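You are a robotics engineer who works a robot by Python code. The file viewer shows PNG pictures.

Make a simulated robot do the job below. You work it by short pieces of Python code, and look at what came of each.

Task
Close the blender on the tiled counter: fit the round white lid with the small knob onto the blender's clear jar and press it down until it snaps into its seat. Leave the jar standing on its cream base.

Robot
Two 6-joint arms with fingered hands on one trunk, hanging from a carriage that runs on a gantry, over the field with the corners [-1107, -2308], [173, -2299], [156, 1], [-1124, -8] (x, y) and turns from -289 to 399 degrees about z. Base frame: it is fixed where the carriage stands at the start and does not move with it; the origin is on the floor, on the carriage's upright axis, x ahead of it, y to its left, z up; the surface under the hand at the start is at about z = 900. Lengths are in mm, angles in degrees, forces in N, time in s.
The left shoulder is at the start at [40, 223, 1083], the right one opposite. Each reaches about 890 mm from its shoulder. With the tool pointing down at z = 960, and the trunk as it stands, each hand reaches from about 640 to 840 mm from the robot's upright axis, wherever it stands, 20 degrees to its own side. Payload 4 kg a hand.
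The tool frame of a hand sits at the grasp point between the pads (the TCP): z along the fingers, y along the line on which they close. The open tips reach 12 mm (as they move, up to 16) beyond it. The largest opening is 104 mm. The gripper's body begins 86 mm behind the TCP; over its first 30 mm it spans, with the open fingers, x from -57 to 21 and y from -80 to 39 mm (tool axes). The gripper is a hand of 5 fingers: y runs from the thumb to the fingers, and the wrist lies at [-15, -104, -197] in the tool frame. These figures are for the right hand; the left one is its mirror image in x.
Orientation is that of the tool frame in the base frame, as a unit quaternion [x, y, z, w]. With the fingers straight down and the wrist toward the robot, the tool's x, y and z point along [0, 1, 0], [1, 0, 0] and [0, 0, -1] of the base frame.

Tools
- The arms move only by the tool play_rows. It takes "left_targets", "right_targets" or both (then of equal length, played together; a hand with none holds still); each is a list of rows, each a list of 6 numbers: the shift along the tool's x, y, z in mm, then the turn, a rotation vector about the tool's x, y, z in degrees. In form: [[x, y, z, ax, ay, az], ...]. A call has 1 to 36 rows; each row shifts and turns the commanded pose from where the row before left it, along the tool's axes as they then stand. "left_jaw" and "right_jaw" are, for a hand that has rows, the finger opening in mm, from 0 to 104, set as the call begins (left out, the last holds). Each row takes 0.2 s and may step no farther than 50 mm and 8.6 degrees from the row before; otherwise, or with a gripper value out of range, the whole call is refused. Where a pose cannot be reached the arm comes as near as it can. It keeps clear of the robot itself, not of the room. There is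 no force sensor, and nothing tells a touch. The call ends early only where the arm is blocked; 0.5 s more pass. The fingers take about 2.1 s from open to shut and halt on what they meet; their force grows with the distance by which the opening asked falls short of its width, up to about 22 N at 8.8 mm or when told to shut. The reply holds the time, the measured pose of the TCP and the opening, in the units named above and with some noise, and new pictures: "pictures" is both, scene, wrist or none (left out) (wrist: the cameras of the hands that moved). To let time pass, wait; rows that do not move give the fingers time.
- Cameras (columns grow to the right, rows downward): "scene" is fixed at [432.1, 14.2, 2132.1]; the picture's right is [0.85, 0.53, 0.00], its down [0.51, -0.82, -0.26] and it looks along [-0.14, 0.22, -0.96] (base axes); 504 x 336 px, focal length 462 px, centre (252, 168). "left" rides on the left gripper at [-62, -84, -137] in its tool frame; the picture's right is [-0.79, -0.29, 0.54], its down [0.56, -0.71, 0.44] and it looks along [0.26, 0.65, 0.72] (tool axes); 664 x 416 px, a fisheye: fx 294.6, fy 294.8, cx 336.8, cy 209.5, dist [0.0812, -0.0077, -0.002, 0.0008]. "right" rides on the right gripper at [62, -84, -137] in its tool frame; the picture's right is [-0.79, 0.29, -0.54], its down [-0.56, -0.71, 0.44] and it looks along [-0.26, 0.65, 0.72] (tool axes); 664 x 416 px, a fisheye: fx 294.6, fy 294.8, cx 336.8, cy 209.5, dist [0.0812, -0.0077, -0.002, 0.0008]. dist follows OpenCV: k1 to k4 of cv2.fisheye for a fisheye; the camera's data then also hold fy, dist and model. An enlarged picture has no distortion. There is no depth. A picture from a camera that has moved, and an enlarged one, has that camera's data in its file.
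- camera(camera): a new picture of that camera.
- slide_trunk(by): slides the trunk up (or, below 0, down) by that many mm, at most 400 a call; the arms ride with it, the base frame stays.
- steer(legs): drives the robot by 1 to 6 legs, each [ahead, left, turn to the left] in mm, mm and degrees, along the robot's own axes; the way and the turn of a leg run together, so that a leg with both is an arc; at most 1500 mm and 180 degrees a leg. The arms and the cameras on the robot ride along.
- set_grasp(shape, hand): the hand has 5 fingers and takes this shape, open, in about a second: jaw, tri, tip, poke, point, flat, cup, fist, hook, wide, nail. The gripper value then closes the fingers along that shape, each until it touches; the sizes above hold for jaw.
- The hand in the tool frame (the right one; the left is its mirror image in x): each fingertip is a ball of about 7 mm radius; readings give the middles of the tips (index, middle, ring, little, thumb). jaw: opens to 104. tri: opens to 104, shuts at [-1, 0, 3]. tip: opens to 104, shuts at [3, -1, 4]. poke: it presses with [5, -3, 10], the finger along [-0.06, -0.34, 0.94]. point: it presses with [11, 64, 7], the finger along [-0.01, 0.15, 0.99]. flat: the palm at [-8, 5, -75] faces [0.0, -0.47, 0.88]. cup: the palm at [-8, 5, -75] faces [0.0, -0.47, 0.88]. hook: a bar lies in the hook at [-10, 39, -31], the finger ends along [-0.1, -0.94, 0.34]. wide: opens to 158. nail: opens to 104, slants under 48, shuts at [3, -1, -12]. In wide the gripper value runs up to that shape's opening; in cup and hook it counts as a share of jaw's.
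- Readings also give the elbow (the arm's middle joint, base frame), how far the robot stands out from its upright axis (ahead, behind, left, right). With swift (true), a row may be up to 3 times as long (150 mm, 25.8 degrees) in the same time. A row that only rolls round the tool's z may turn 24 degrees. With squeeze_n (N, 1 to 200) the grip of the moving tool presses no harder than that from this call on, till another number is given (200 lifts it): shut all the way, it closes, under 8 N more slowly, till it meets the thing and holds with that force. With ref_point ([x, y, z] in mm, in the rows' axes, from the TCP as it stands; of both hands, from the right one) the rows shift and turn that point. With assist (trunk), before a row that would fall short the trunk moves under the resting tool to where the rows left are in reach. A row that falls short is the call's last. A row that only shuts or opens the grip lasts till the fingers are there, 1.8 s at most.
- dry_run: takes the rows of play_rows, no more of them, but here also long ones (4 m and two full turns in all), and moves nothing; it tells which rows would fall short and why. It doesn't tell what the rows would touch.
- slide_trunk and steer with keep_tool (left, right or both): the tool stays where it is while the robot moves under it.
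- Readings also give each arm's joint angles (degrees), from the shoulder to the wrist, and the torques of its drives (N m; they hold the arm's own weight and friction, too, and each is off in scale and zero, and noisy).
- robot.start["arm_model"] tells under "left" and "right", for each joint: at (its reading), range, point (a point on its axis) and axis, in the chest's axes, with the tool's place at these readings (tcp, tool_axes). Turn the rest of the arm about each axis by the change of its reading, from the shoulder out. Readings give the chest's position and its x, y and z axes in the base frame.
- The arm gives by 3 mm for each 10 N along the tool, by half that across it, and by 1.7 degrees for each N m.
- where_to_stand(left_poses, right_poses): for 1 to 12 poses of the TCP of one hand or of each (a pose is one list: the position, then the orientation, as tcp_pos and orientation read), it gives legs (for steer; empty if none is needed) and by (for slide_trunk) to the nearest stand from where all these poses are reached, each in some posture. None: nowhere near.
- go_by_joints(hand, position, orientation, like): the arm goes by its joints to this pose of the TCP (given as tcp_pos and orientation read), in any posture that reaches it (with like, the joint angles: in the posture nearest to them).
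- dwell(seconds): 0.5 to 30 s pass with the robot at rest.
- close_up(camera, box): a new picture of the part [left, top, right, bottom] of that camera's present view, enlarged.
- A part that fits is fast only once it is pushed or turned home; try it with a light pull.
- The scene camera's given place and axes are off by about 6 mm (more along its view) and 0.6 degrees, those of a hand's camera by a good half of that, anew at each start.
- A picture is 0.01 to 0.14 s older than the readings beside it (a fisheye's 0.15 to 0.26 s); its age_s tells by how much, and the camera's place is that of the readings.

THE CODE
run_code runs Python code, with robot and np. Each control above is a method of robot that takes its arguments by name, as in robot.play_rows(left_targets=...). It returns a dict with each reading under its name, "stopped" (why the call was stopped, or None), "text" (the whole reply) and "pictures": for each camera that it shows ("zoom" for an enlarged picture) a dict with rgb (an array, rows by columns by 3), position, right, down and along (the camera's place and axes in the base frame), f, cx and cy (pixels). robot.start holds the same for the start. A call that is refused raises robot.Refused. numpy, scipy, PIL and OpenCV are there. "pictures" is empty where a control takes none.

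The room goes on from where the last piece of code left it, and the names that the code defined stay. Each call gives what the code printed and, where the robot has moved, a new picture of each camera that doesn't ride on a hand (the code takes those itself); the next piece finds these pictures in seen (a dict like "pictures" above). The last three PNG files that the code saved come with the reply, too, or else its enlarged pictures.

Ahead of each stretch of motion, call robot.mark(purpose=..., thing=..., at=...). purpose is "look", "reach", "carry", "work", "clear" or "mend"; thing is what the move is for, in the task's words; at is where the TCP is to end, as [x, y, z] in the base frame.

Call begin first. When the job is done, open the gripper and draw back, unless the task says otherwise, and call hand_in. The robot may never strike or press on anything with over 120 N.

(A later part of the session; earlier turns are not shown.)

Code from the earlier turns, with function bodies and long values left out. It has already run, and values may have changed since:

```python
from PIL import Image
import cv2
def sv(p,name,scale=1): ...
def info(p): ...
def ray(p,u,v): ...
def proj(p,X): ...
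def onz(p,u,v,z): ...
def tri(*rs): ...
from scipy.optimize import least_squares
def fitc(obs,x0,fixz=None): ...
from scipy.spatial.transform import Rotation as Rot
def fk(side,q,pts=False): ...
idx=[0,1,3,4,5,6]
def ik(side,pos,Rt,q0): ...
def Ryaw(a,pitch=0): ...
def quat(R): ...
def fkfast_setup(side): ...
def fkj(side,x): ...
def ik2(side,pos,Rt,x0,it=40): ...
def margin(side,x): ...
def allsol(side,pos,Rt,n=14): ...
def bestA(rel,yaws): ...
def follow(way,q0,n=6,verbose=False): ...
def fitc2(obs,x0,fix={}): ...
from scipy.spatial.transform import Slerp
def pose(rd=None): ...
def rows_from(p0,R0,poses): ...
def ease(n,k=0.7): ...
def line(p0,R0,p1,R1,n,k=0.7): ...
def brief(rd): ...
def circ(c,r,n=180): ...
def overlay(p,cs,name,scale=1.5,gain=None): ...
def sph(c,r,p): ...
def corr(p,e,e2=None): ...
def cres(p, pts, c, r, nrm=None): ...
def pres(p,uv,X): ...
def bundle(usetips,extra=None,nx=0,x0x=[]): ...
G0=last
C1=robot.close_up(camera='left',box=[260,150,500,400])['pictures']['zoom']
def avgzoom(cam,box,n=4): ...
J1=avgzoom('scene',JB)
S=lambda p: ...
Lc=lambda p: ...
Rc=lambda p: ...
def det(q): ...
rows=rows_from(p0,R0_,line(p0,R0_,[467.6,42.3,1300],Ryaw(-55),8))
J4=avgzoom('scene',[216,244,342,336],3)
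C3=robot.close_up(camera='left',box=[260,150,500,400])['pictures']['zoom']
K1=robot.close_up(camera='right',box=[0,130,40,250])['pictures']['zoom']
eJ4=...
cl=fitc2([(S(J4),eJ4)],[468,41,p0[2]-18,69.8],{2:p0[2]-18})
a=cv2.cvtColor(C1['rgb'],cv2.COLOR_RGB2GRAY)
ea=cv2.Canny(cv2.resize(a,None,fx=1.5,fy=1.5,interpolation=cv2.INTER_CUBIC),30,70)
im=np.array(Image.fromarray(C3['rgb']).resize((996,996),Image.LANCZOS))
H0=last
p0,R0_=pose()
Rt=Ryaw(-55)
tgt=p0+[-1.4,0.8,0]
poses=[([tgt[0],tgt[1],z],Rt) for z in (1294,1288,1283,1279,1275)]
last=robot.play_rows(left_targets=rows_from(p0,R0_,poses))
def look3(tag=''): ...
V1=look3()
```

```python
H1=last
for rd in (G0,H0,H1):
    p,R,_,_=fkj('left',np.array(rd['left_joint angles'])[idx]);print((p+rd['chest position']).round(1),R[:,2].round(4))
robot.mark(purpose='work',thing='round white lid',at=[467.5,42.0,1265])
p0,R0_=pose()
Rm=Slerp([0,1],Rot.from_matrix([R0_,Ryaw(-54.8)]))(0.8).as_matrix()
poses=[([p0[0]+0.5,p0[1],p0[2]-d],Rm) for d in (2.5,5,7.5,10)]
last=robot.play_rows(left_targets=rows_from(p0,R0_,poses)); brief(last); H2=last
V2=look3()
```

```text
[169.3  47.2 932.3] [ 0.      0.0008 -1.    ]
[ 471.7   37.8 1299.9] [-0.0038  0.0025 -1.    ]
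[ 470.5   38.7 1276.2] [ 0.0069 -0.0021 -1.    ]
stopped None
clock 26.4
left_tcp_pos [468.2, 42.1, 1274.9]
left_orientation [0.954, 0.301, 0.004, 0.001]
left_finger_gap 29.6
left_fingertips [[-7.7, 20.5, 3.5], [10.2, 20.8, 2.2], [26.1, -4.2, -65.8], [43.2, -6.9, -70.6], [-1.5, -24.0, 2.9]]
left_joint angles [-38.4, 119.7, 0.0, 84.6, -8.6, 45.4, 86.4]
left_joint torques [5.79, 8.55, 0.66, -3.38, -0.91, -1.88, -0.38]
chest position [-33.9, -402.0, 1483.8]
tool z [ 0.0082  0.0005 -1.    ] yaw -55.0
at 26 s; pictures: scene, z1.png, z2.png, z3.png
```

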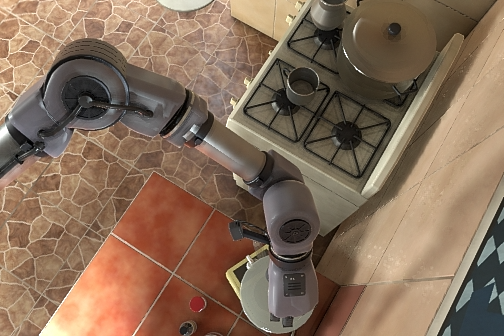

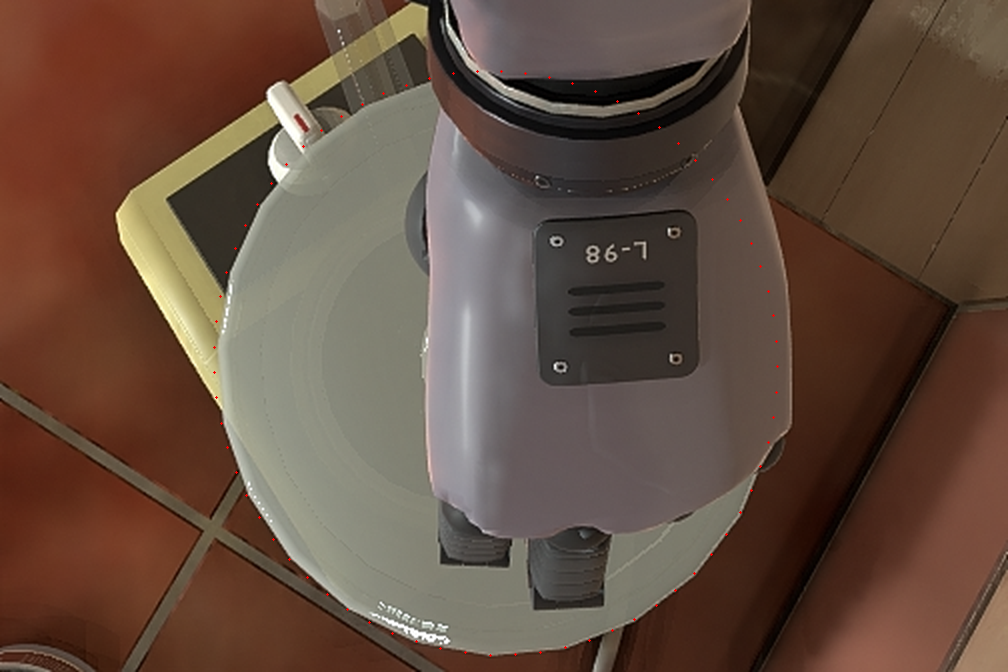

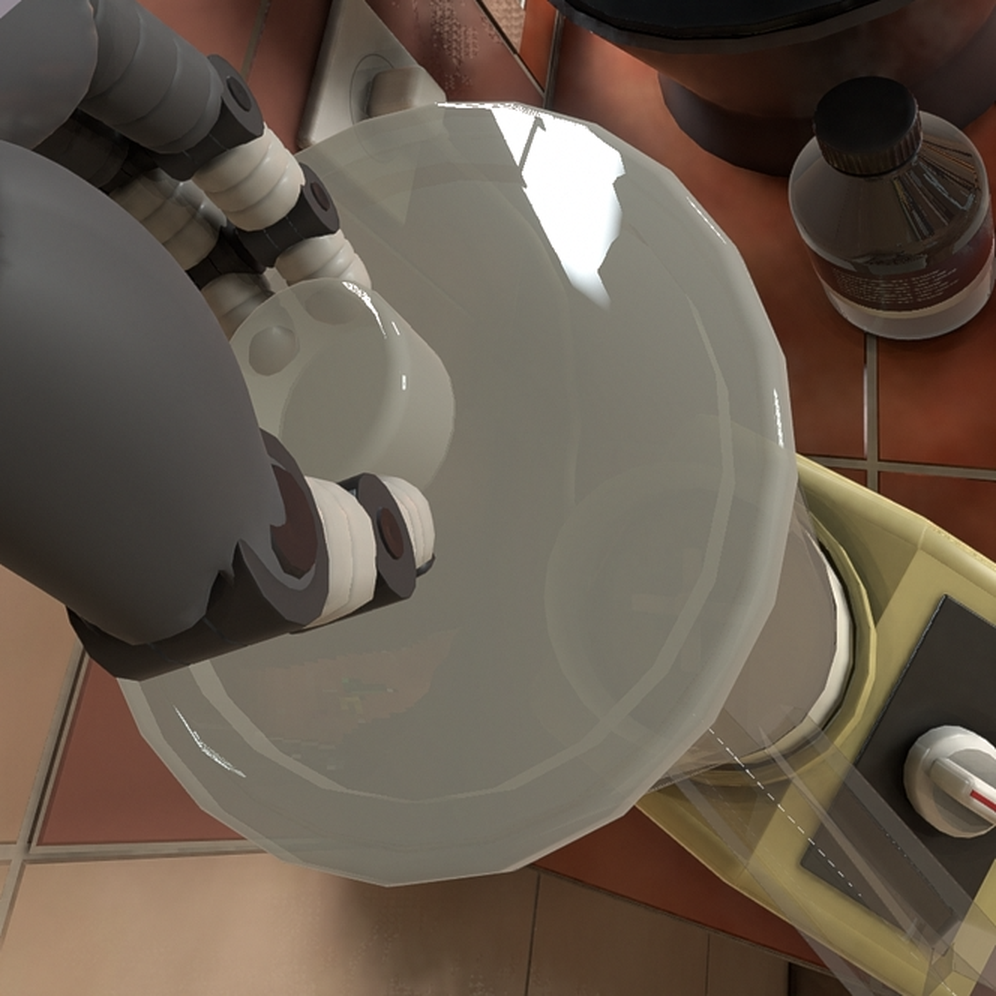

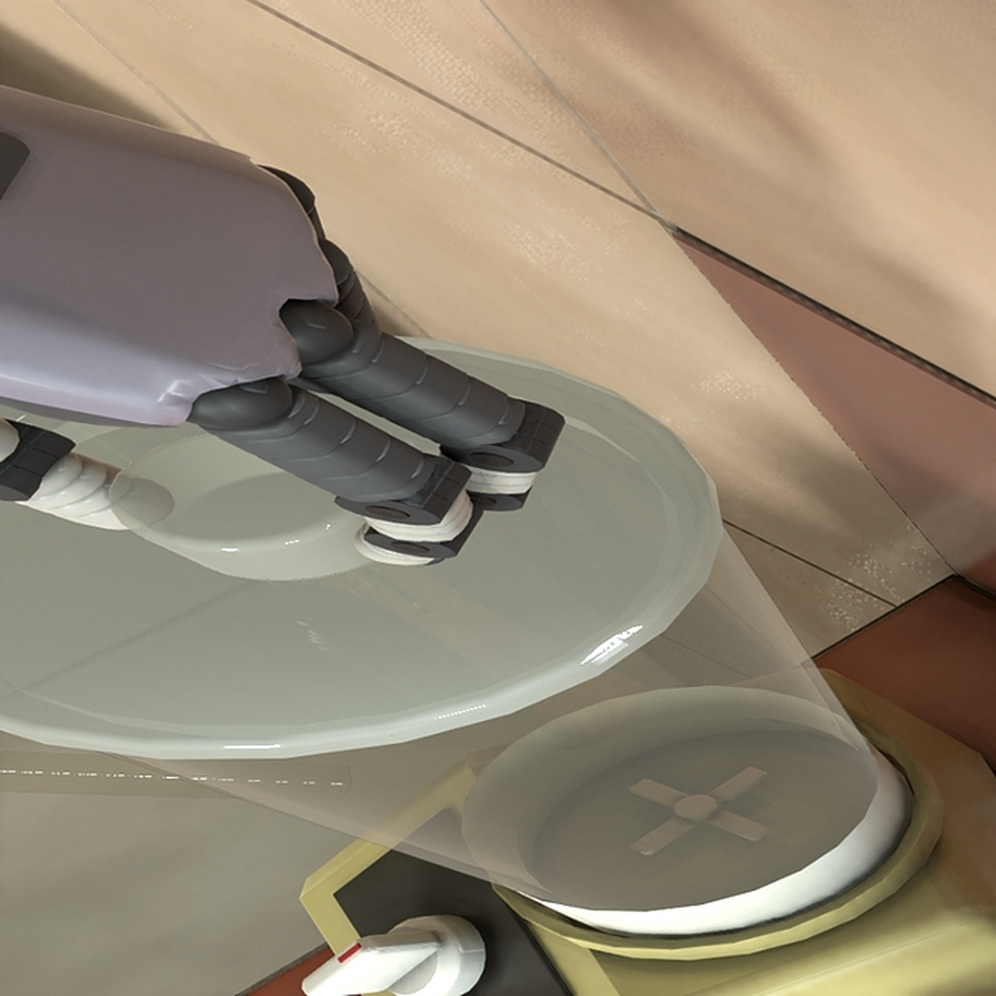

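```python
def force(rd,ref):
    q=np.array(rd['left_joint angles'])[idx];J=fkj('left',q)[2]*180/np.pi
    Jv=J[:3]/1000;dt=(np.array(rd['left_joint torques'])-np.array(ref['left_joint torques']))[idx]
    F=np.linalg.lstsq(Jv.T,dt,rcond=None)[0]
    return F.round(1),'Fz only',round(float(Jv[2]@dt/(Jv[2]@Jv[2])),1),(Jv[2]).round(3),dt.round(2)
print(force(H2,H1));print(force(H1,H0))
def shift(a,b,box):
    x0,y0,x1,y1=[int(v/1.5) for v in box]
    A=cv2.cvtColor(a['rgb'],cv2.COLOR_RGB2GRAY).astype(np.float32);B=cv2.cvtColor(b['rgb'],cv2.COLOR_RGB2GRAY).astype(np.float32)
    m=cv2.matchTemplate(B,A[y0:y1,x0:x1],cv2.TM_CCOEFF_NORMED);_,s,_,(u,v)=cv2.minMaxLoc(m)
    du=(m[v,u-1]-m[v,u+1])/(2*(m[v,u-1]-2*m[v,u]+m[v,u+1])) if 0<u<m.shape[1]-1 else 0
    dv=(m[v-1,u]-m[v+1,u])/(2*(m[v-1,u]-2*m[v,u]+m[v+1,u])) if 0<v<m.shape[0]-1 else 0
    return round(float(u+du-x0),1),round(float(v+dv-y0),1),round(s,2)
print('base',shift(V1[2],V2[2],(290,880,500,990)),'lid edge',shift(V1[2],V2[2],(640,440,730,600)),'knob',shift(V1[2],V2[2],(190,545,330,585)))
print('per mm down',proj(V2[2],[[468,41,1259]])-proj(V2[2],[[468,41,1260]]))
```

```text
(array([  1. ,   5.4, -16.8]), 'Fz only', -16.0, array([ 0.466,  0.17 , -0.122,  0.115,  0.018,  0.009]), array([-7.44, -3.98, -0.13, -1.97, -1.46, -0.25]))
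(array([ 1.4, -1.3, -1.2]), 'Fz only', -0.5, array([ 0.466,  0.172, -0.122,  0.116,  0.016,  0.009]), array([-0.39,  0.48,  0.23, -0.08,  0.06, -0.05]))
base (2.1, 2.2, 1.0) lid edge (4.9, 4.3, 0.96) knob (7.1, 5.2, 0.99)
per mm down [[1.65708913 1.15986851]]
at 26 s; pictures: none, as the robot has not moved
```

```python
robot.mark(purpose='work',thing='round white lid',at=[467.8,42.0,1271])
p0,R0_=pose()
d=R0_.T@np.array([0,0,-2.5])
last=robot.play_rows(left_targets=[[*map(float,d),0,0,0]]*4); brief(last); H3=last
print(force(H3,H1))
V3=look3()
print('base',shift(V2[2],V3[2],(290,880,500,990)),'lid edge',shift(V2[2],V3[2],(640,440,735,600)),'knob',shift(V2[2],V3[2],(200,550,340,590)))
```

```text
stopped None
clock 27.5
left_tcp_pos [469.3, 42.6, 1272.3]
left_orientation [0.954, 0.3, 0.002, 0.0]
left_finger_gap 29.8
left_fingertips [[-6.9, 20.9, 3.1], [9.6, 20.1, 3.0], [26.1, -4.2, -65.8], [43.2, -6.9, -70.6], [-1.5, -24.0, 2.9]]
left_joint angles [-38.9, 120.2, 0.0, 84.3, -8.1, 45.6, 86.2]
left_joint torques [-3.03, 6.2, 0.62, -2.89, -2.79, -3.79, -0.9]
chest position [-34.1, -401.1, 1484.0]
tool z [ 0.0038  0.0012 -1.    ] yaw -55.1
(array([  9.9,   6. , -39.4]), 'Fz only', -33.5, array([ 0.467,  0.168, -0.124,  0.114,  0.019,  0.009]), array([-16.26,  -6.33,   0.36,  -3.85,  -3.37,  -0.77]))
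base (3.0, 2.0, 1.0) lid edge (2.8, 2.4, 0.98) knob (2.9, 2.3, 0.98)
at 28 s; pictures: scene, z1.png, z2.png, z3.png
```

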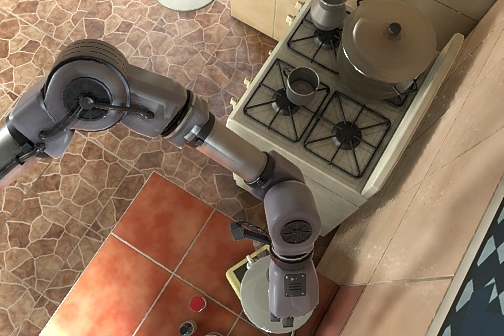

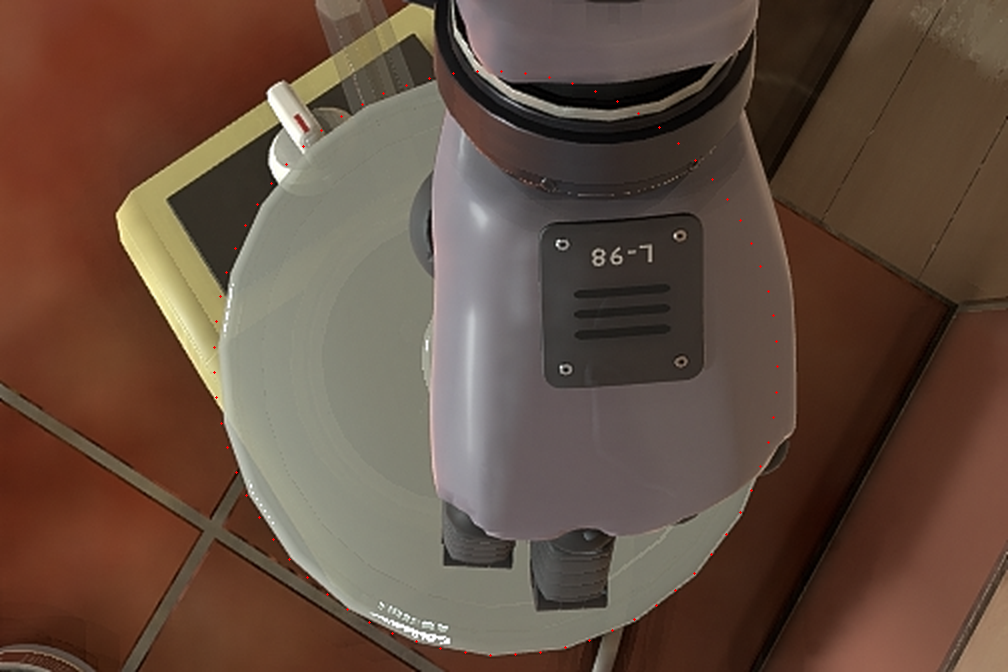

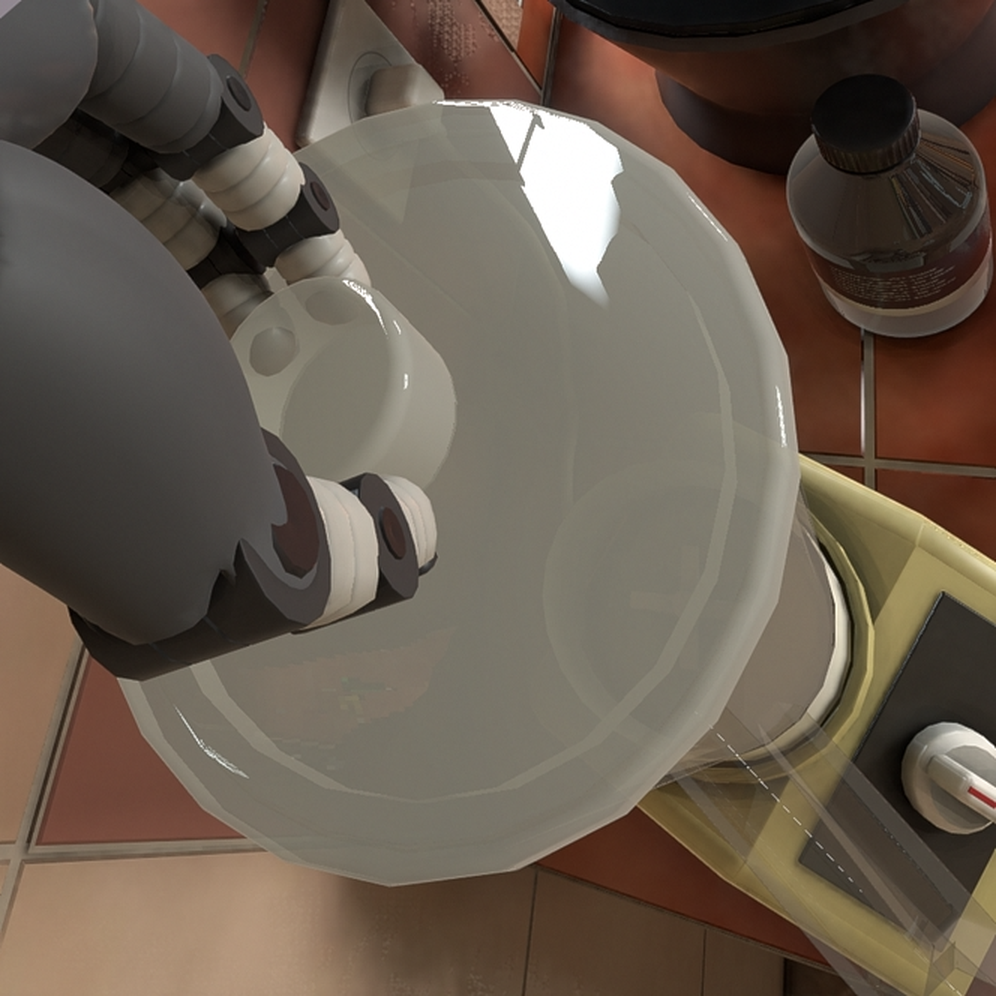

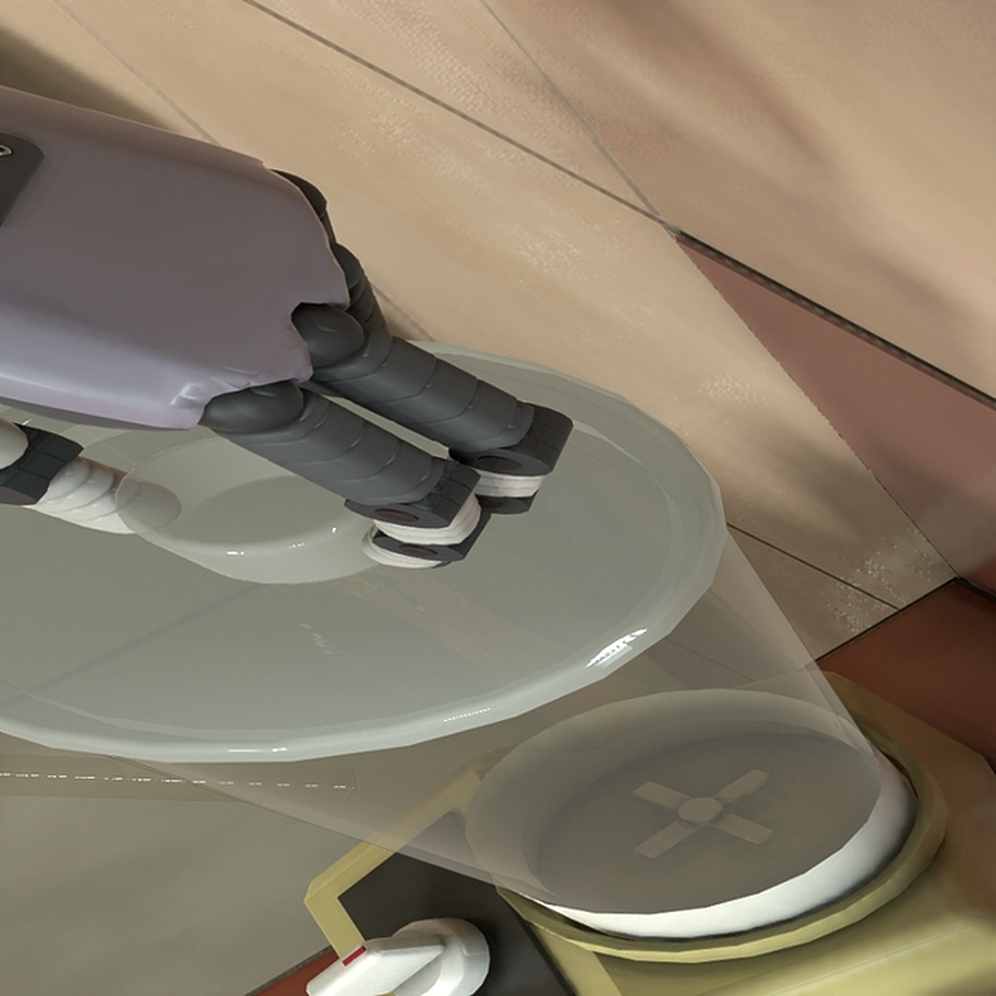

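```python
K2=avgzoom('right',[0,175,26,215],4); info(K2)
overlay(K2,[],'z1.png',1.5,gain=(60,2))
overlay(K1,[],'z2.png',1.5,gain=(50,2))
```

```text
{'position': array([ 384. , -470.1, 1970.5]), 'right': array([ 0.2966, -0.7859,  0.5426]), 'down': array([-0.6999, -0.5655, -0.4363]), 'along': array([ 0.6497, -0.2504, -0.7178]), 'f': 2359.1, 'cx': 4223.1, 'cy': 513.7, 'age_s': 0.194}
at 28 s; pictures: z1.png, z2.png
```

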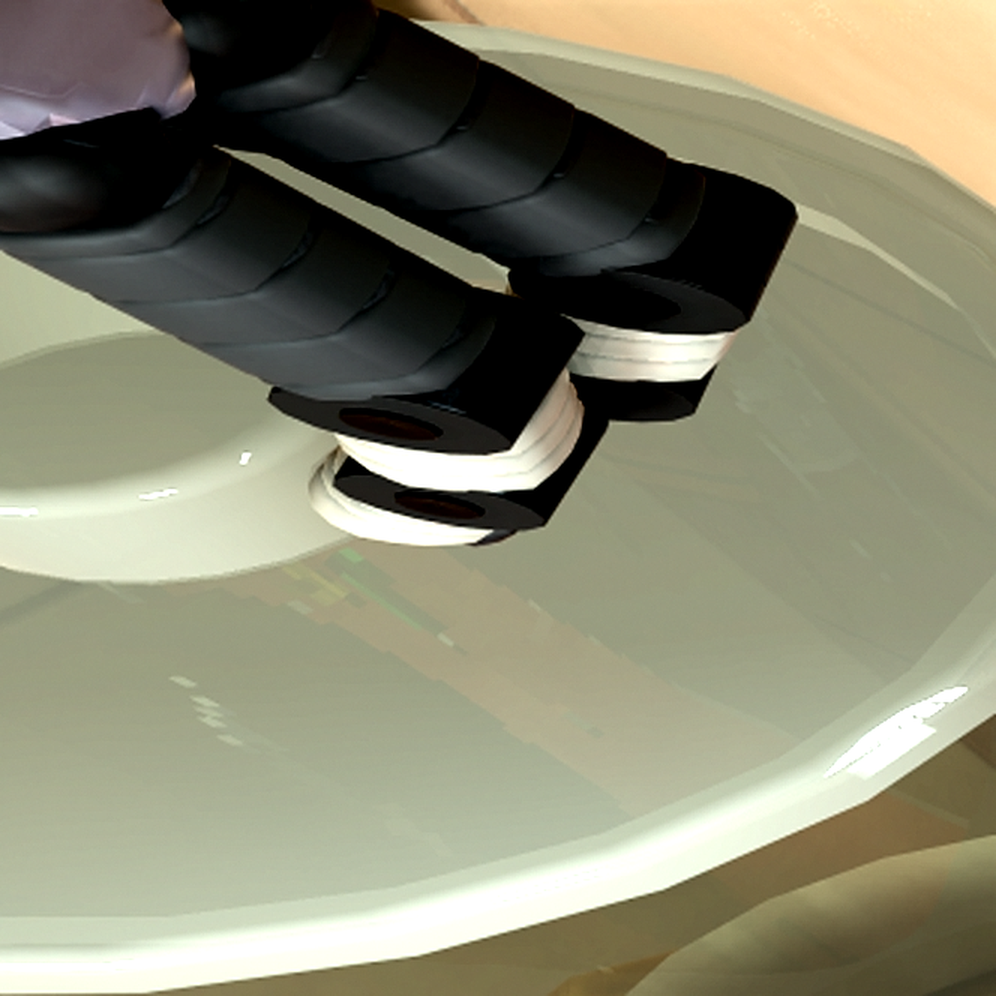

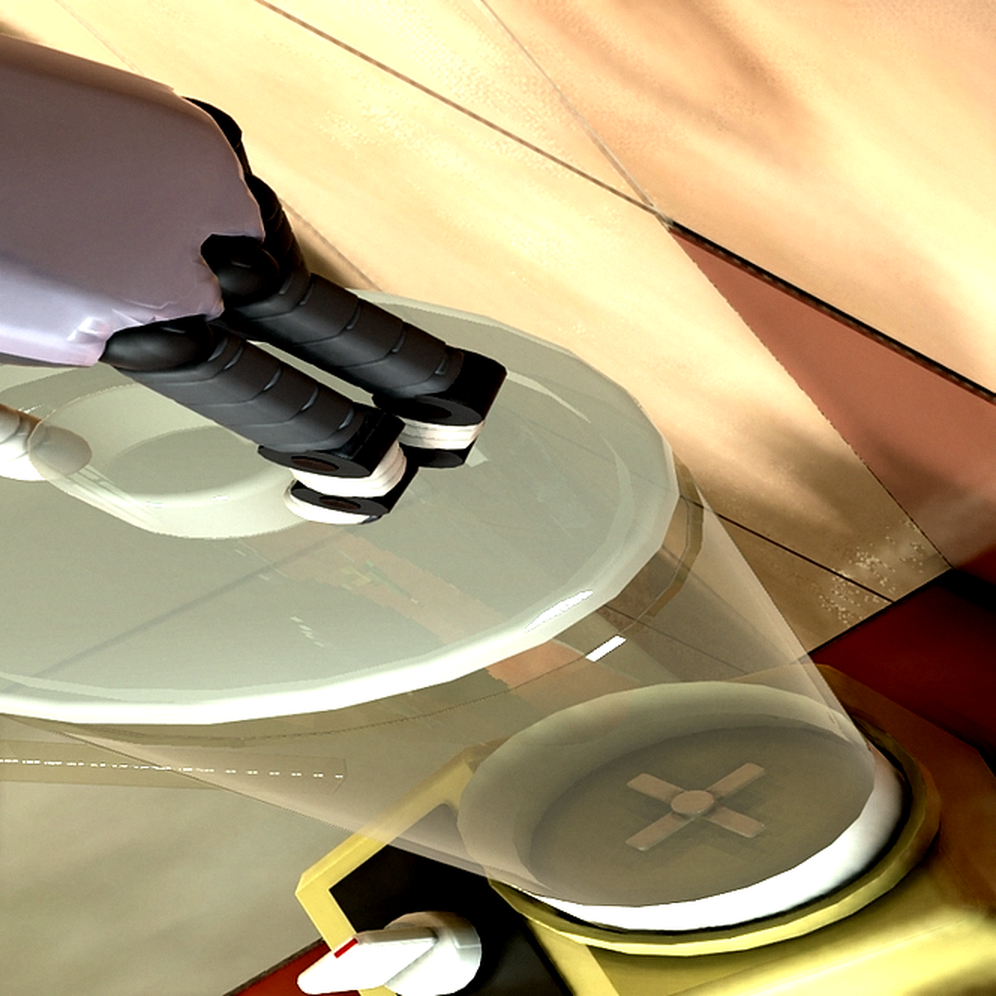

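```python
sh=shift(K1,V3[2],(560,870,900,960));print(sh)
rimK=np.array([(702,520),(690,570),(655,620),(603,660),(520,693),(440,719),(350,738),(240,748),(130,742)])/1.5
lidK=np.array([(726,527),(712,583),(668,636),(600,682),(510,718),(408,745),(300,760),(190,763),(80,751)])/1.5-sh[:2]
cam=Rc(K1)
cr=fitc2([(cam,rimK)],[468,41,1254,66],{2:1254,3:66});print('rim',cr)
for rr in (69.3,69.8):
    print('lid lower edge',rr,fitc2([(cam,lidK)],[cr[0][0],cr[0][1],1254,rr],{0:cr[0][0],1:cr[0][1],3:rr}),fitc2([(cam,lidK)],[cr[0][0],cr[0][1],1254,rr],{2:1254,3:rr}))
ch_=dict(cam);ch_['rgb']=V3[2]['rgb'];ch_['cx']+=sh[0];ch_['cy']+=sh[1]
overlay(ch_,[(circ(cr[0][:3],66,200),(0,200,0)),(circ(cr[0][:3],69.6,200),(255,0,0))],'z1.png',1.5)
overlay(cam,[(circ(cr[0][:3],66,200),(0,200,0))],'z2.png',1.5)
```

```text
(4.0, 4.7, 0.99)
rim (array([ 466.8,   42.6, 1254. ,   66. ]), 0.6)
lid lower edge 69.3 (array([ 466.8,   42.6, 1254.5,   69.3]), 0.56) (array([ 467.4,   42.9, 1254. ,   69.3]), 0.42)
lid lower edge 69.8 (array([ 466.8,   42.6, 1255.6,   69.8]), 0.67) (array([ 467.5,   43.5, 1254. ,   69.8]), 0.53)
at 28 s; pictures: z1.png, z2.png
```

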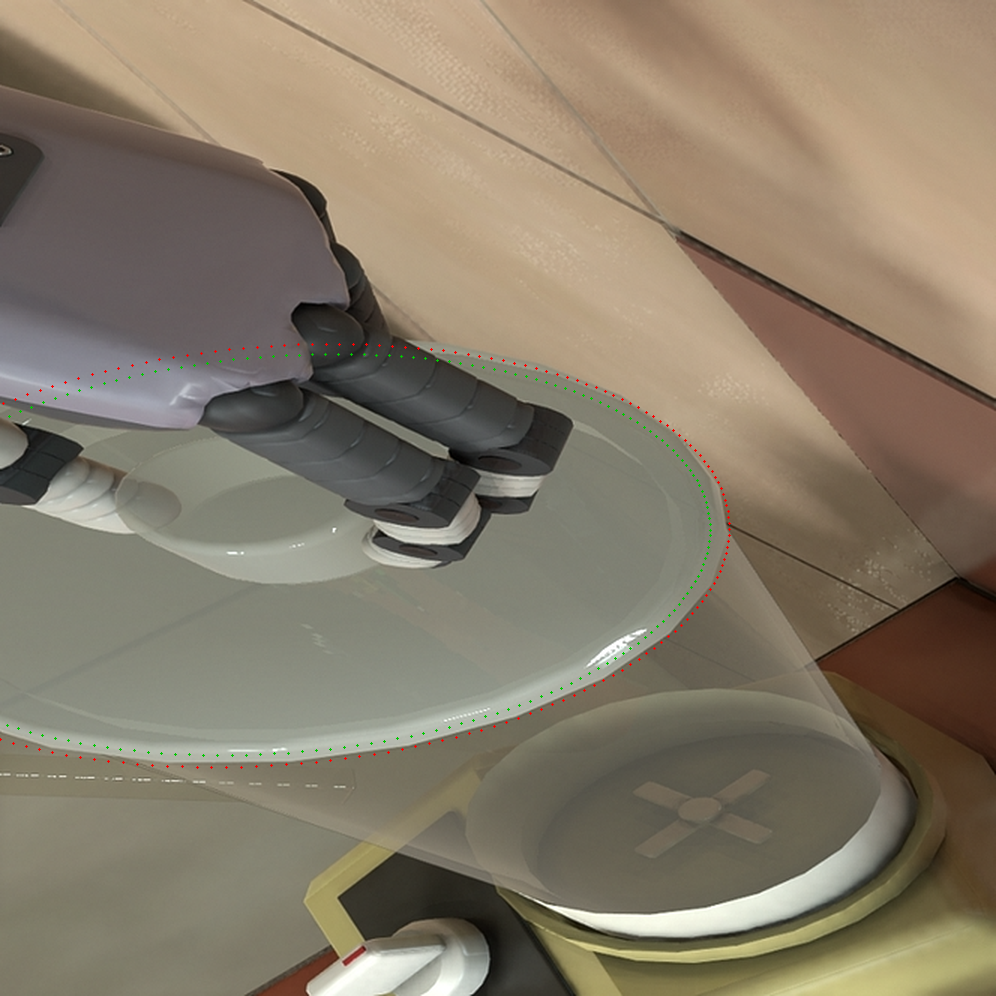

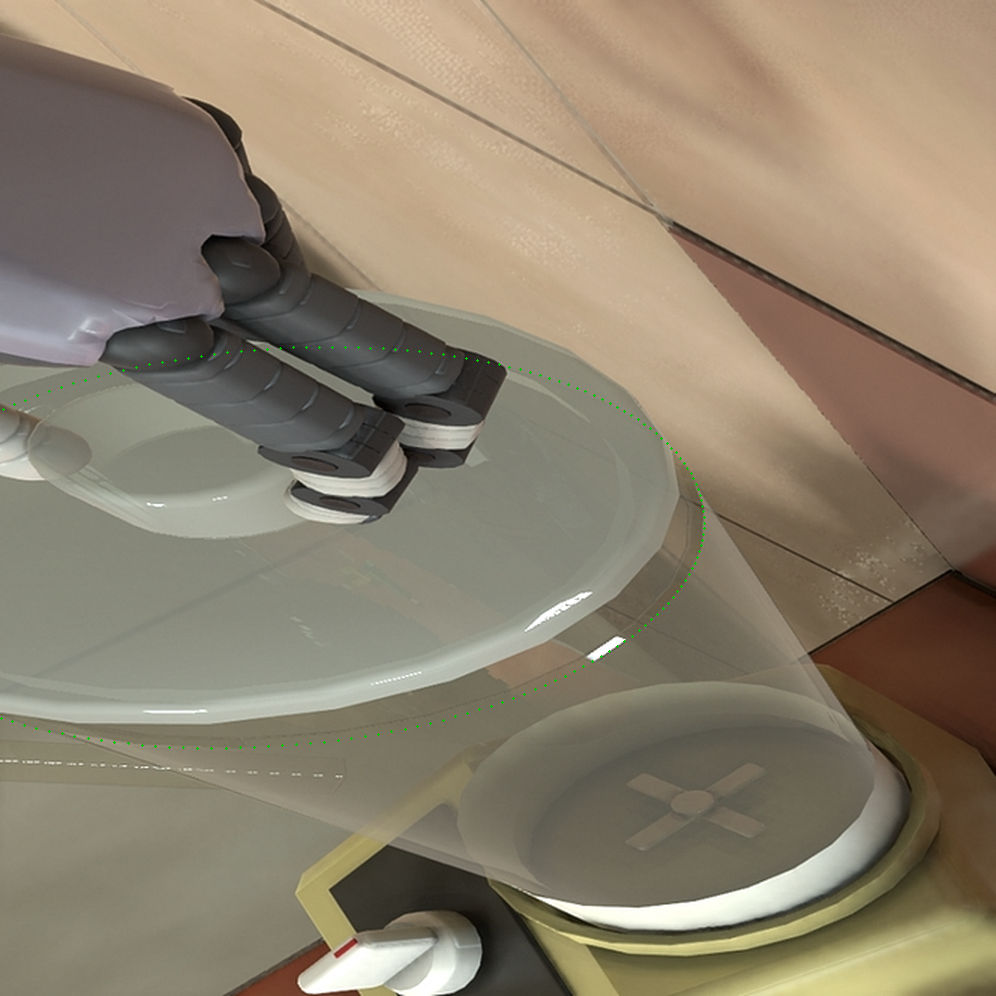

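```python
robot.mark(purpose='work',thing='round white lid (light pull to try its seat)',at=[467.5,42.0,1275.5])
p0,R0_=pose()
rows=[[*map(float,R0_.T@np.array([0,0,dz])),0,0,0] for dz in (6,7,5,3)]
last=robot.play_rows(left_targets=rows); brief(last); H4=last
print(force(H4,H1))
V4=look3()
for nm,ref in (('V3',V3),('V1',V1)):
    print(nm,'base',shift(ref[2],V4[2],(300,880,500,985)),'collar',shift(ref[2],V4[2],(620,760,800,870)),'handle',shift(ref[2],V4[2],(150,765,370,810)),'lid edge',shift(ref[2],V4[2],(640,440,735,600)),'knob',shift(ref[2],V4[2],(200,545,340,590)))
```

```text
stopped None
clock 28.6
left_tcp_pos [468.6, 42.9, 1276.4]
left_orientation [0.954, 0.3, 0.002, 0.0]
left_finger_gap 28.7
left_fingertips [[-6.3, 22.5, 4.4], [9.9, 20.7, 3.4], [26.1, -4.2, -65.8], [43.2, -6.9, -70.6], [-0.5, -24.5, 3.2]]
left_joint angles [-38.0, 119.9, 0.0, 84.3, -9.1, 46.0, 87.0]
left_joint torques [13.83, 12.28, 0.64, -3.25, 1.43, -0.32, -0.09]
chest position [-34.3, -402.0, 1483.0]
tool z [ 0.0038  0.0012 -1.    ] yaw -55.1
(array([-1.2,  0.3,  1.7]), 'Fz only', 1.0, array([ 0.466,  0.171, -0.125,  0.116,  0.016,  0.009]), array([ 0.6 , -0.25,  0.  ,  0.37,  0.1 ,  0.04]))
V3 base (-3.4, -4.7, 0.99) collar (-3.2, -4.3, 0.96) handle (-3.4, -4.9, 0.85) lid edge (-4.0, -5.0, 0.98) knob (-6.1, -5.7, 0.96)
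V1 base (1.3, -0.1, 1.0) collar (0.5, -0.4, 0.92) handle (9.9, 2.6, 0.68) lid edge (3.8, 1.9, 0.97) knob (6.0, 2.0, 0.99)
at 29 s; pictures: scene, z1.png, z2.png, z3.png
```

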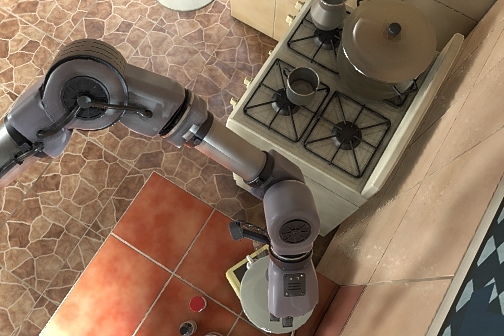

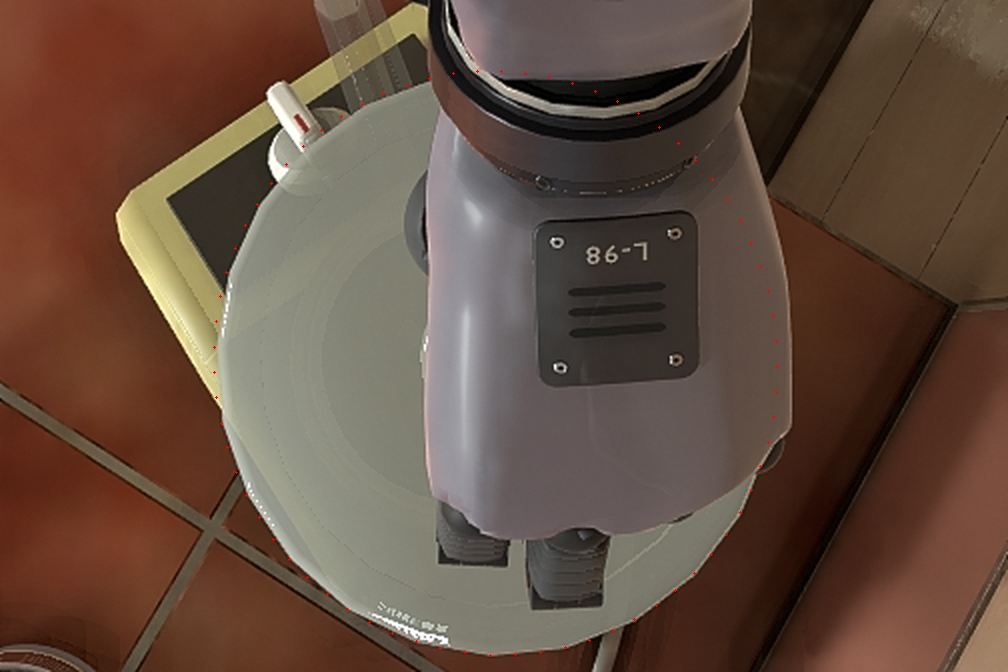

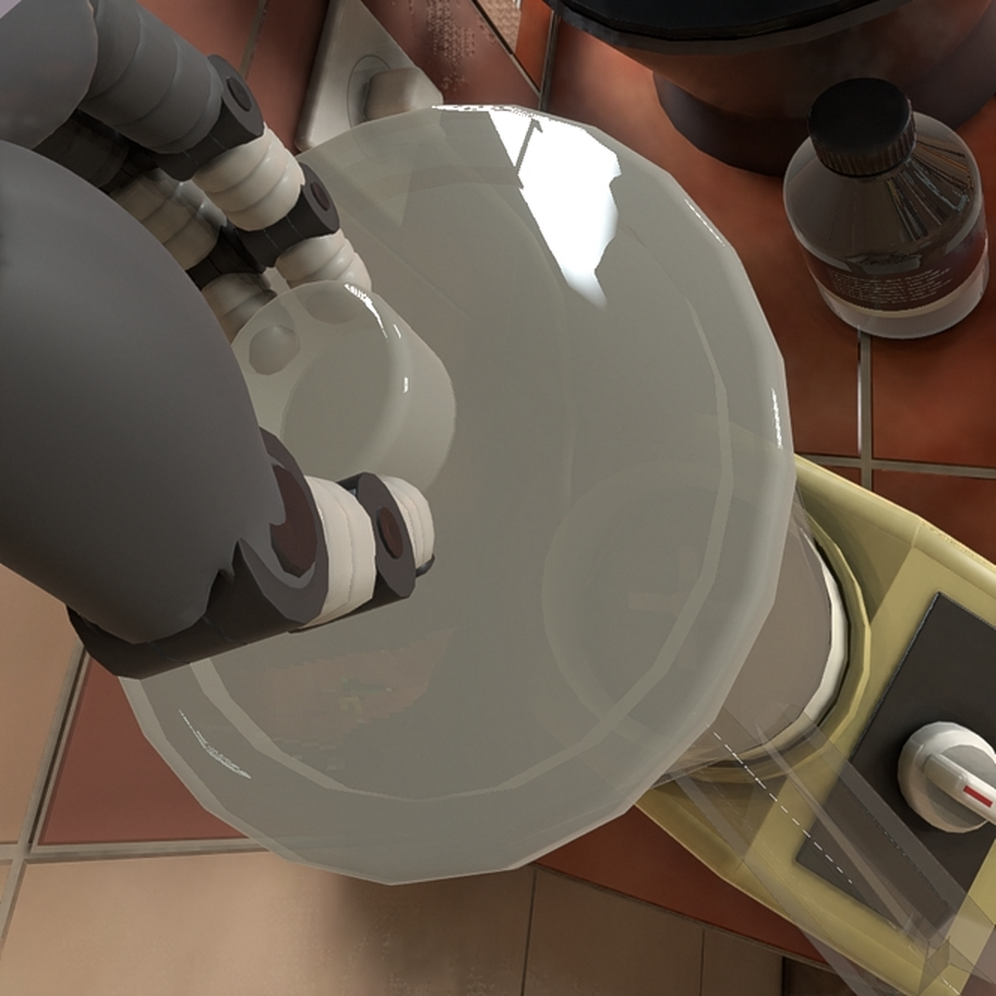

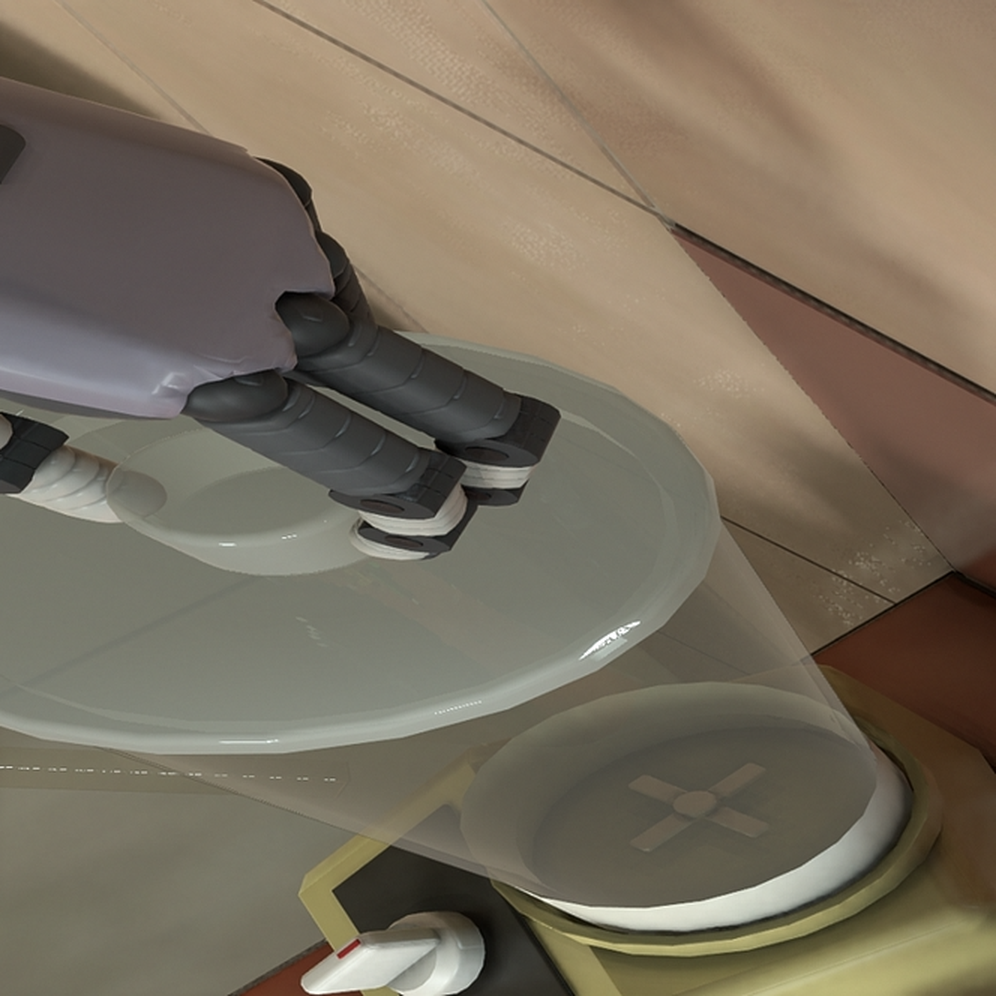

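```python
robot.mark(purpose='work',thing='round white lid (light pull to try its seat)',at=[468.3,42.5,1279])
p0,R0_=pose()
rows=[[*map(float,R0_.T@np.array([0,0,dz])),0,0,0] for dz in (2,1.5)]
last=robot.play_rows(left_targets=rows); brief(last); H5=last
print(force(H5,H1))
V5=look3()
for nm,ref in (('V4',V4),):
    print(nm,'base',shift(ref[2],V5[2],(300,880,500,985)),'blade',shift(ref[2],V5[2],(620,760,800,870)),'handle',shift(ref[2],V5[2],(150,765,370,810)),'lid edge',shift(ref[2],V5[2],(640,440,735,600)),'knob',shift(ref[2],V5[2],(200,545,340,590)))
```

```text
stopped None
clock 29.5
left_tcp_pos [469.3, 41.7, 1281.3]
left_orientation [0.954, 0.299, 0.003, 0.001]
left_finger_gap 28.4
left_fingertips [[-6.3, 22.5, 4.4], [9.7, 20.8, 4.0], [26.1, -4.2, -65.8], [43.2, -6.9, -70.6], [0.6, -22.9, 3.3]]
left_joint angles [-37.4, 119.7, 0.0, 84.1, -9.7, 46.5, 87.6]
left_joint torques [13.5, 12.18, 0.64, -3.81, 1.08, -0.29, -0.07]
chest position [-34.2, -402.0, 1483.4]
tool z [ 0.0063 -0.0001 -1.    ] yaw -55.2
(array([-1.9,  1.9,  1.4]), 'Fz only', 0.5, array([ 0.466,  0.174, -0.125,  0.117,  0.015,  0.009]), array([ 0.27, -0.35, -0.56,  0.02,  0.13,  0.06]))
V4 base (0.1, 0.6, 0.99) blade (0.7, 0.2, 0.94) handle (1.2, 1.2, 0.73) lid edge (-4.0, -4.5, 0.94) knob (-7.0, -4.9, 0.99)
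at 29 s; pictures: scene, z1.png, z2.png, z3.png
```

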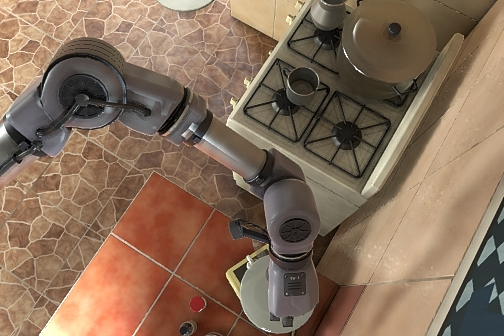

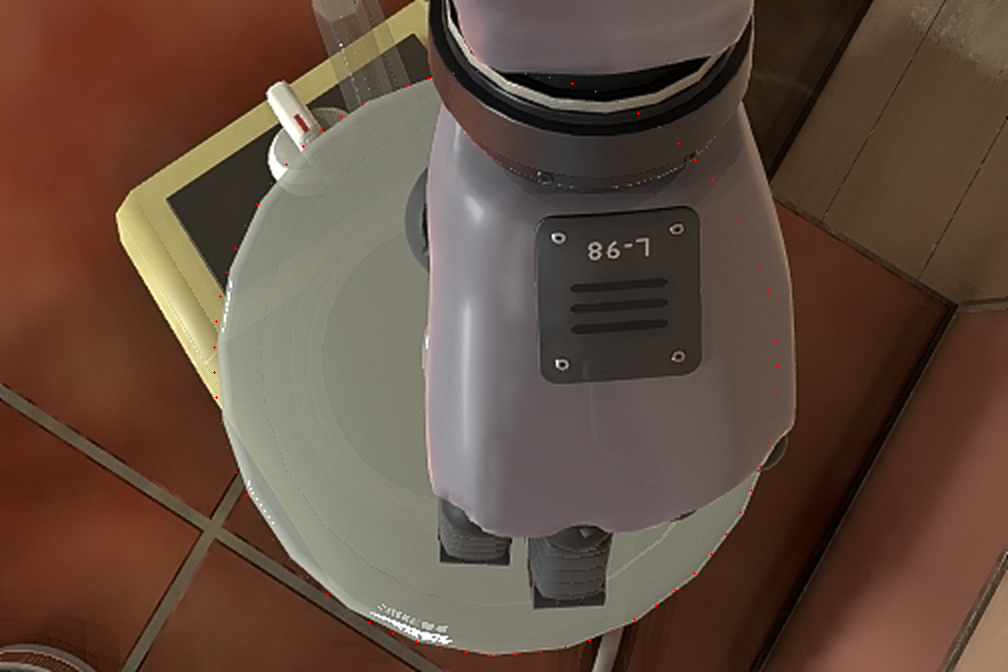

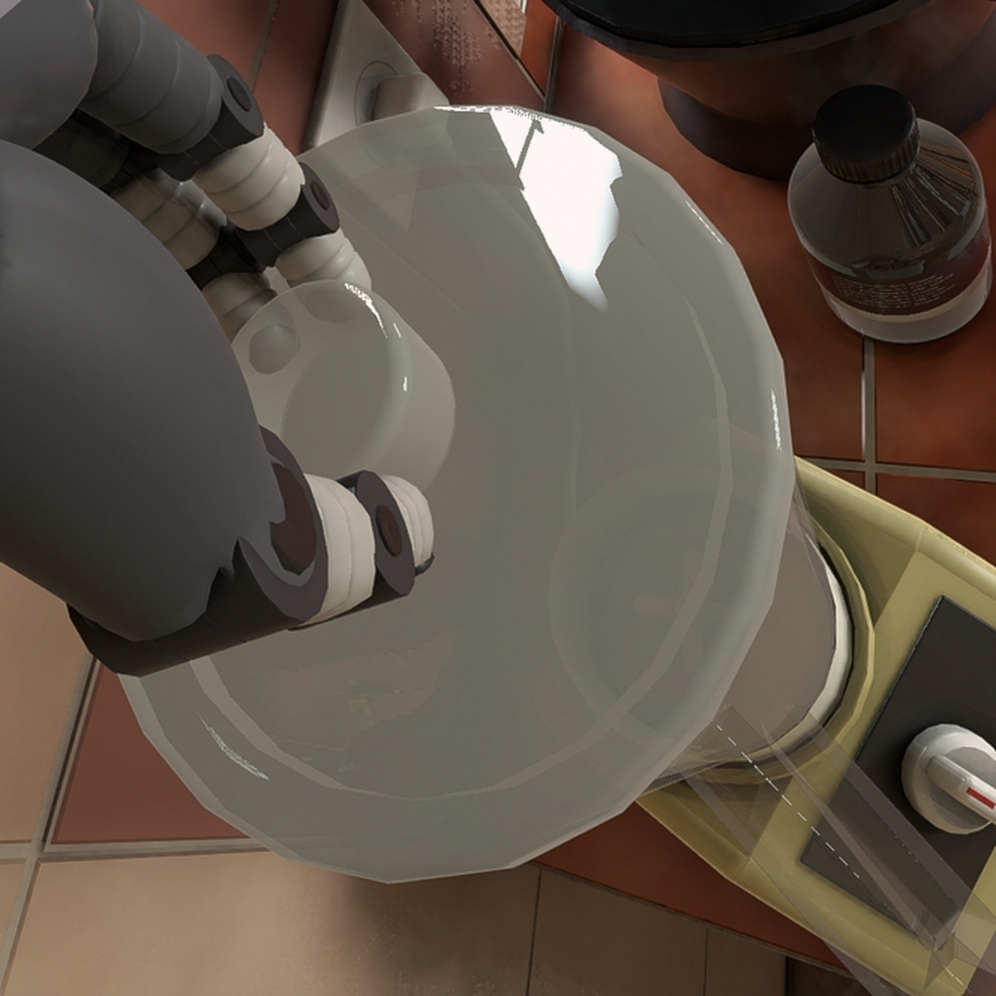

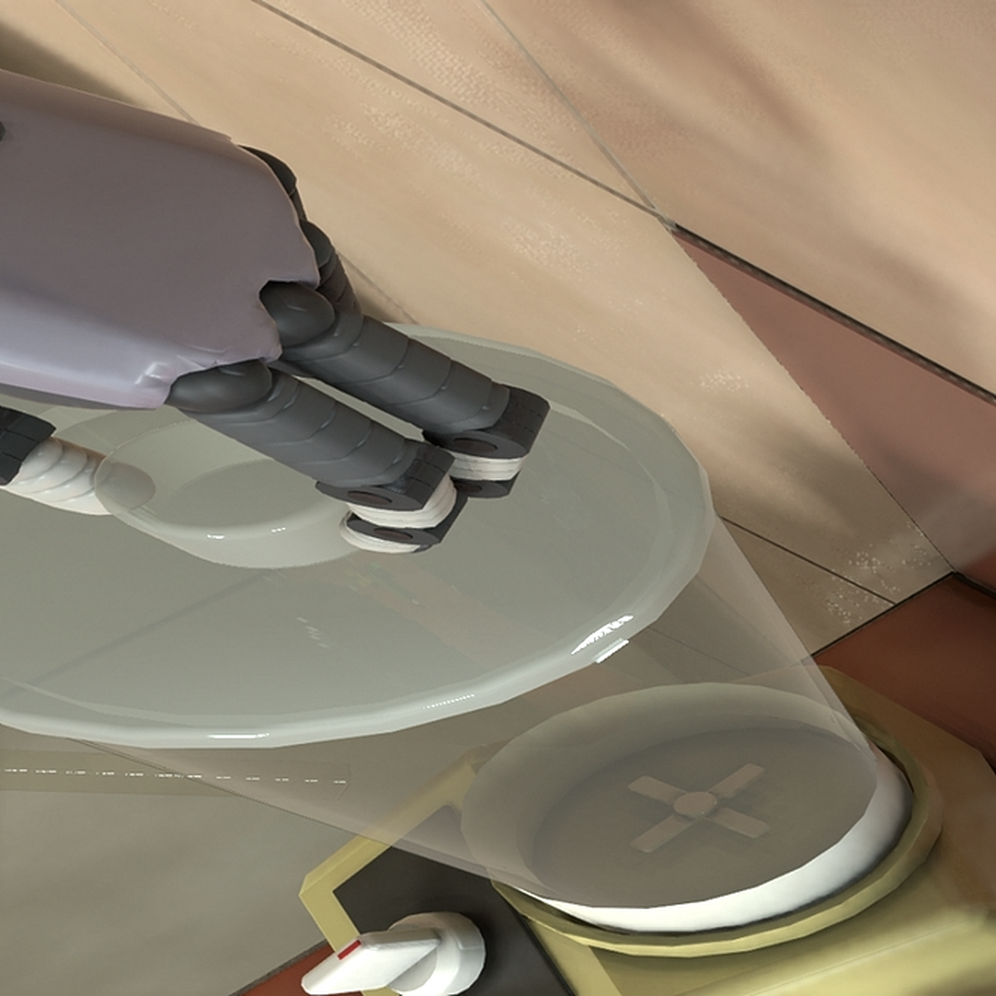

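```python
for nm,rd in (('H0',H0),('H1',H1),('H2',H2),('H3',H3),('H4',H4),('H5',H5)):
    p,R,_,_=fkj('left',np.array(rd['left_joint angles'])[idx]);print(nm,rd['left_tcp_pos'],(p+[-34.3,-401.9,1483.6]).round(1),R[:,2].round(4),rd['chest axes'])
def edgefit(p,c0,r0,z,angs,half=2.5):
    # strongest radial edge near the circle
    im=cv2.GaussianBlur(p['rgb'].astype(np.float32),(0,0),0.7);pts=[]
    from scipy.ndimage import map_coordinates
    for a in np.radians(angs):
        rs=np.arange(r0-half,r0+half,0.1)
        U=proj(p,np.c_[c0[0]+rs*np.cos(a),c0[1]+rs*np.sin(a),np.full(len(rs),z)])
        v=np.array([map_coordinates(im[:,:,k],[U[:,1]-.5,U[:,0]-.5],order=1) for k in range(3)])
        g=np.linalg.norm(v[:,6:]-v[:,:-6],axis=0);i=np.argmax(g)+3;pts.append([c0[0]+rs[i]*np.cos(a),c0[1]+rs[i]*np.sin(a)])
    pts=np.array(pts)
    r=least_squares(lambda q:np.hypot(pts[:,0]-q[0],pts[:,1]-q[1])-q[2],[c0[0],c0[1],r0],loss='soft_l1',f_scale=.3)
    return r.x.round(2),round(float(np.median(np.abs(r.fun))),2)
print('rim',edgefit(S(J1),[467.9,41.2],65.8,1254,np.arange(0,360,2),1.5))
for nm,V,z in (('V1',V1,1258),('V2',V2,1257),('V3',V3,1257),('V4',V4,1258),('V5',V5,1262)):
    print(nm,edgefit(S(V[0]),[468.3,41.2],69.2,z,np.arange(140,350,2)))
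print('px per mm x,y,z',[(proj(V2[2],[np.array([468,41,1260.])+d])-proj(V2[2],[[468,41,1260]])).round(2) for d in np.eye(3)])
K3=avgzoom('right',[5,180,35,222],4); overlay(K3,[],'z1.png',1.5,gain=(50,1.8))
C4=avgzoom('left',[410,290,490,370],4); overlay(C4,[],'z2.png',1.5,gain=(60,2.5))
J5=avgzoom('scene',[232,270,316,336],6); overlay(J5,[],'z3.png',2,gain=(80,4))
```

```text
H0 [469.1, 41.2, 1299.0] [ 472.4   37.8 1299.8] [-0.0038  0.0025 -1.    ] [[1.0, 0.0082, 0.0001], [-0.0082, 1.0, 0.0], [-0.0001, 0.0, 1.0]]
H1 [466.6, 42.0, 1274.6] [ 471.2   38.7 1276.1] [ 0.0069 -0.0021 -1.    ] [[1.0, 0.0082, 0.0], [-0.0082, 1.0, 0.0], [0.0, 0.0, 1.0]]
H2 [468.2, 42.1, 1274.9] [ 471.8   37.5 1273.6] [ 0.0077 -0.0034 -1.    ] [[1.0, 0.0083, 0.0005], [-0.0083, 1.0, 0.0007], [-0.0005, -0.0008, 1.0]]
H3 [469.3, 42.6, 1272.3] [ 472.6   37.5 1272.7] [ 0.0019 -0.0014 -1.    ] [[1.0, 0.0083, 0.001], [-0.0083, 1.0, 0.0016], [-0.001, -0.0016, 1.0]]
H4 [468.6, 42.9, 1276.4] [ 472.    38.3 1277.4] [ 0.0048  0.0004 -1.    ] [[1.0, 0.0081, -0.0001], [-0.0081, 1.0, 0.0], [0.0001, 0.0, 1.0]]
H5 [469.3, 41.7, 1281.3] [ 471.6   39.6 1281.1] [ 0.0054  0.0002 -1.    ] [[1.0, 0.0082, 0.0], [-0.0082, 1.0, 0.0], [0.0, 0.0, 1.0]]
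rim (array([468.1 ,  40.95,  65.86]), 0.15)
V1 (array([468.1 ,  41.03,  68.99]), 0.15)
V2 (array([468.72,  41.21,  69.09]), 0.18)
V3 (array([468.88,  41.26,  69.11]), 0.19)
V4 (array([468.57,  41.17,  69.09]), 0.16)
V5 (array([468.47,  41.6 ,  69.1 ]), 0.17)
px per mm x,y,z [array([[ 3.33, -1.51]]), array([[-2.86, -1.37]]), array([[-1.66, -1.16]])]
at 29 s; pictures: z1.png, z2.png, z3.png
```

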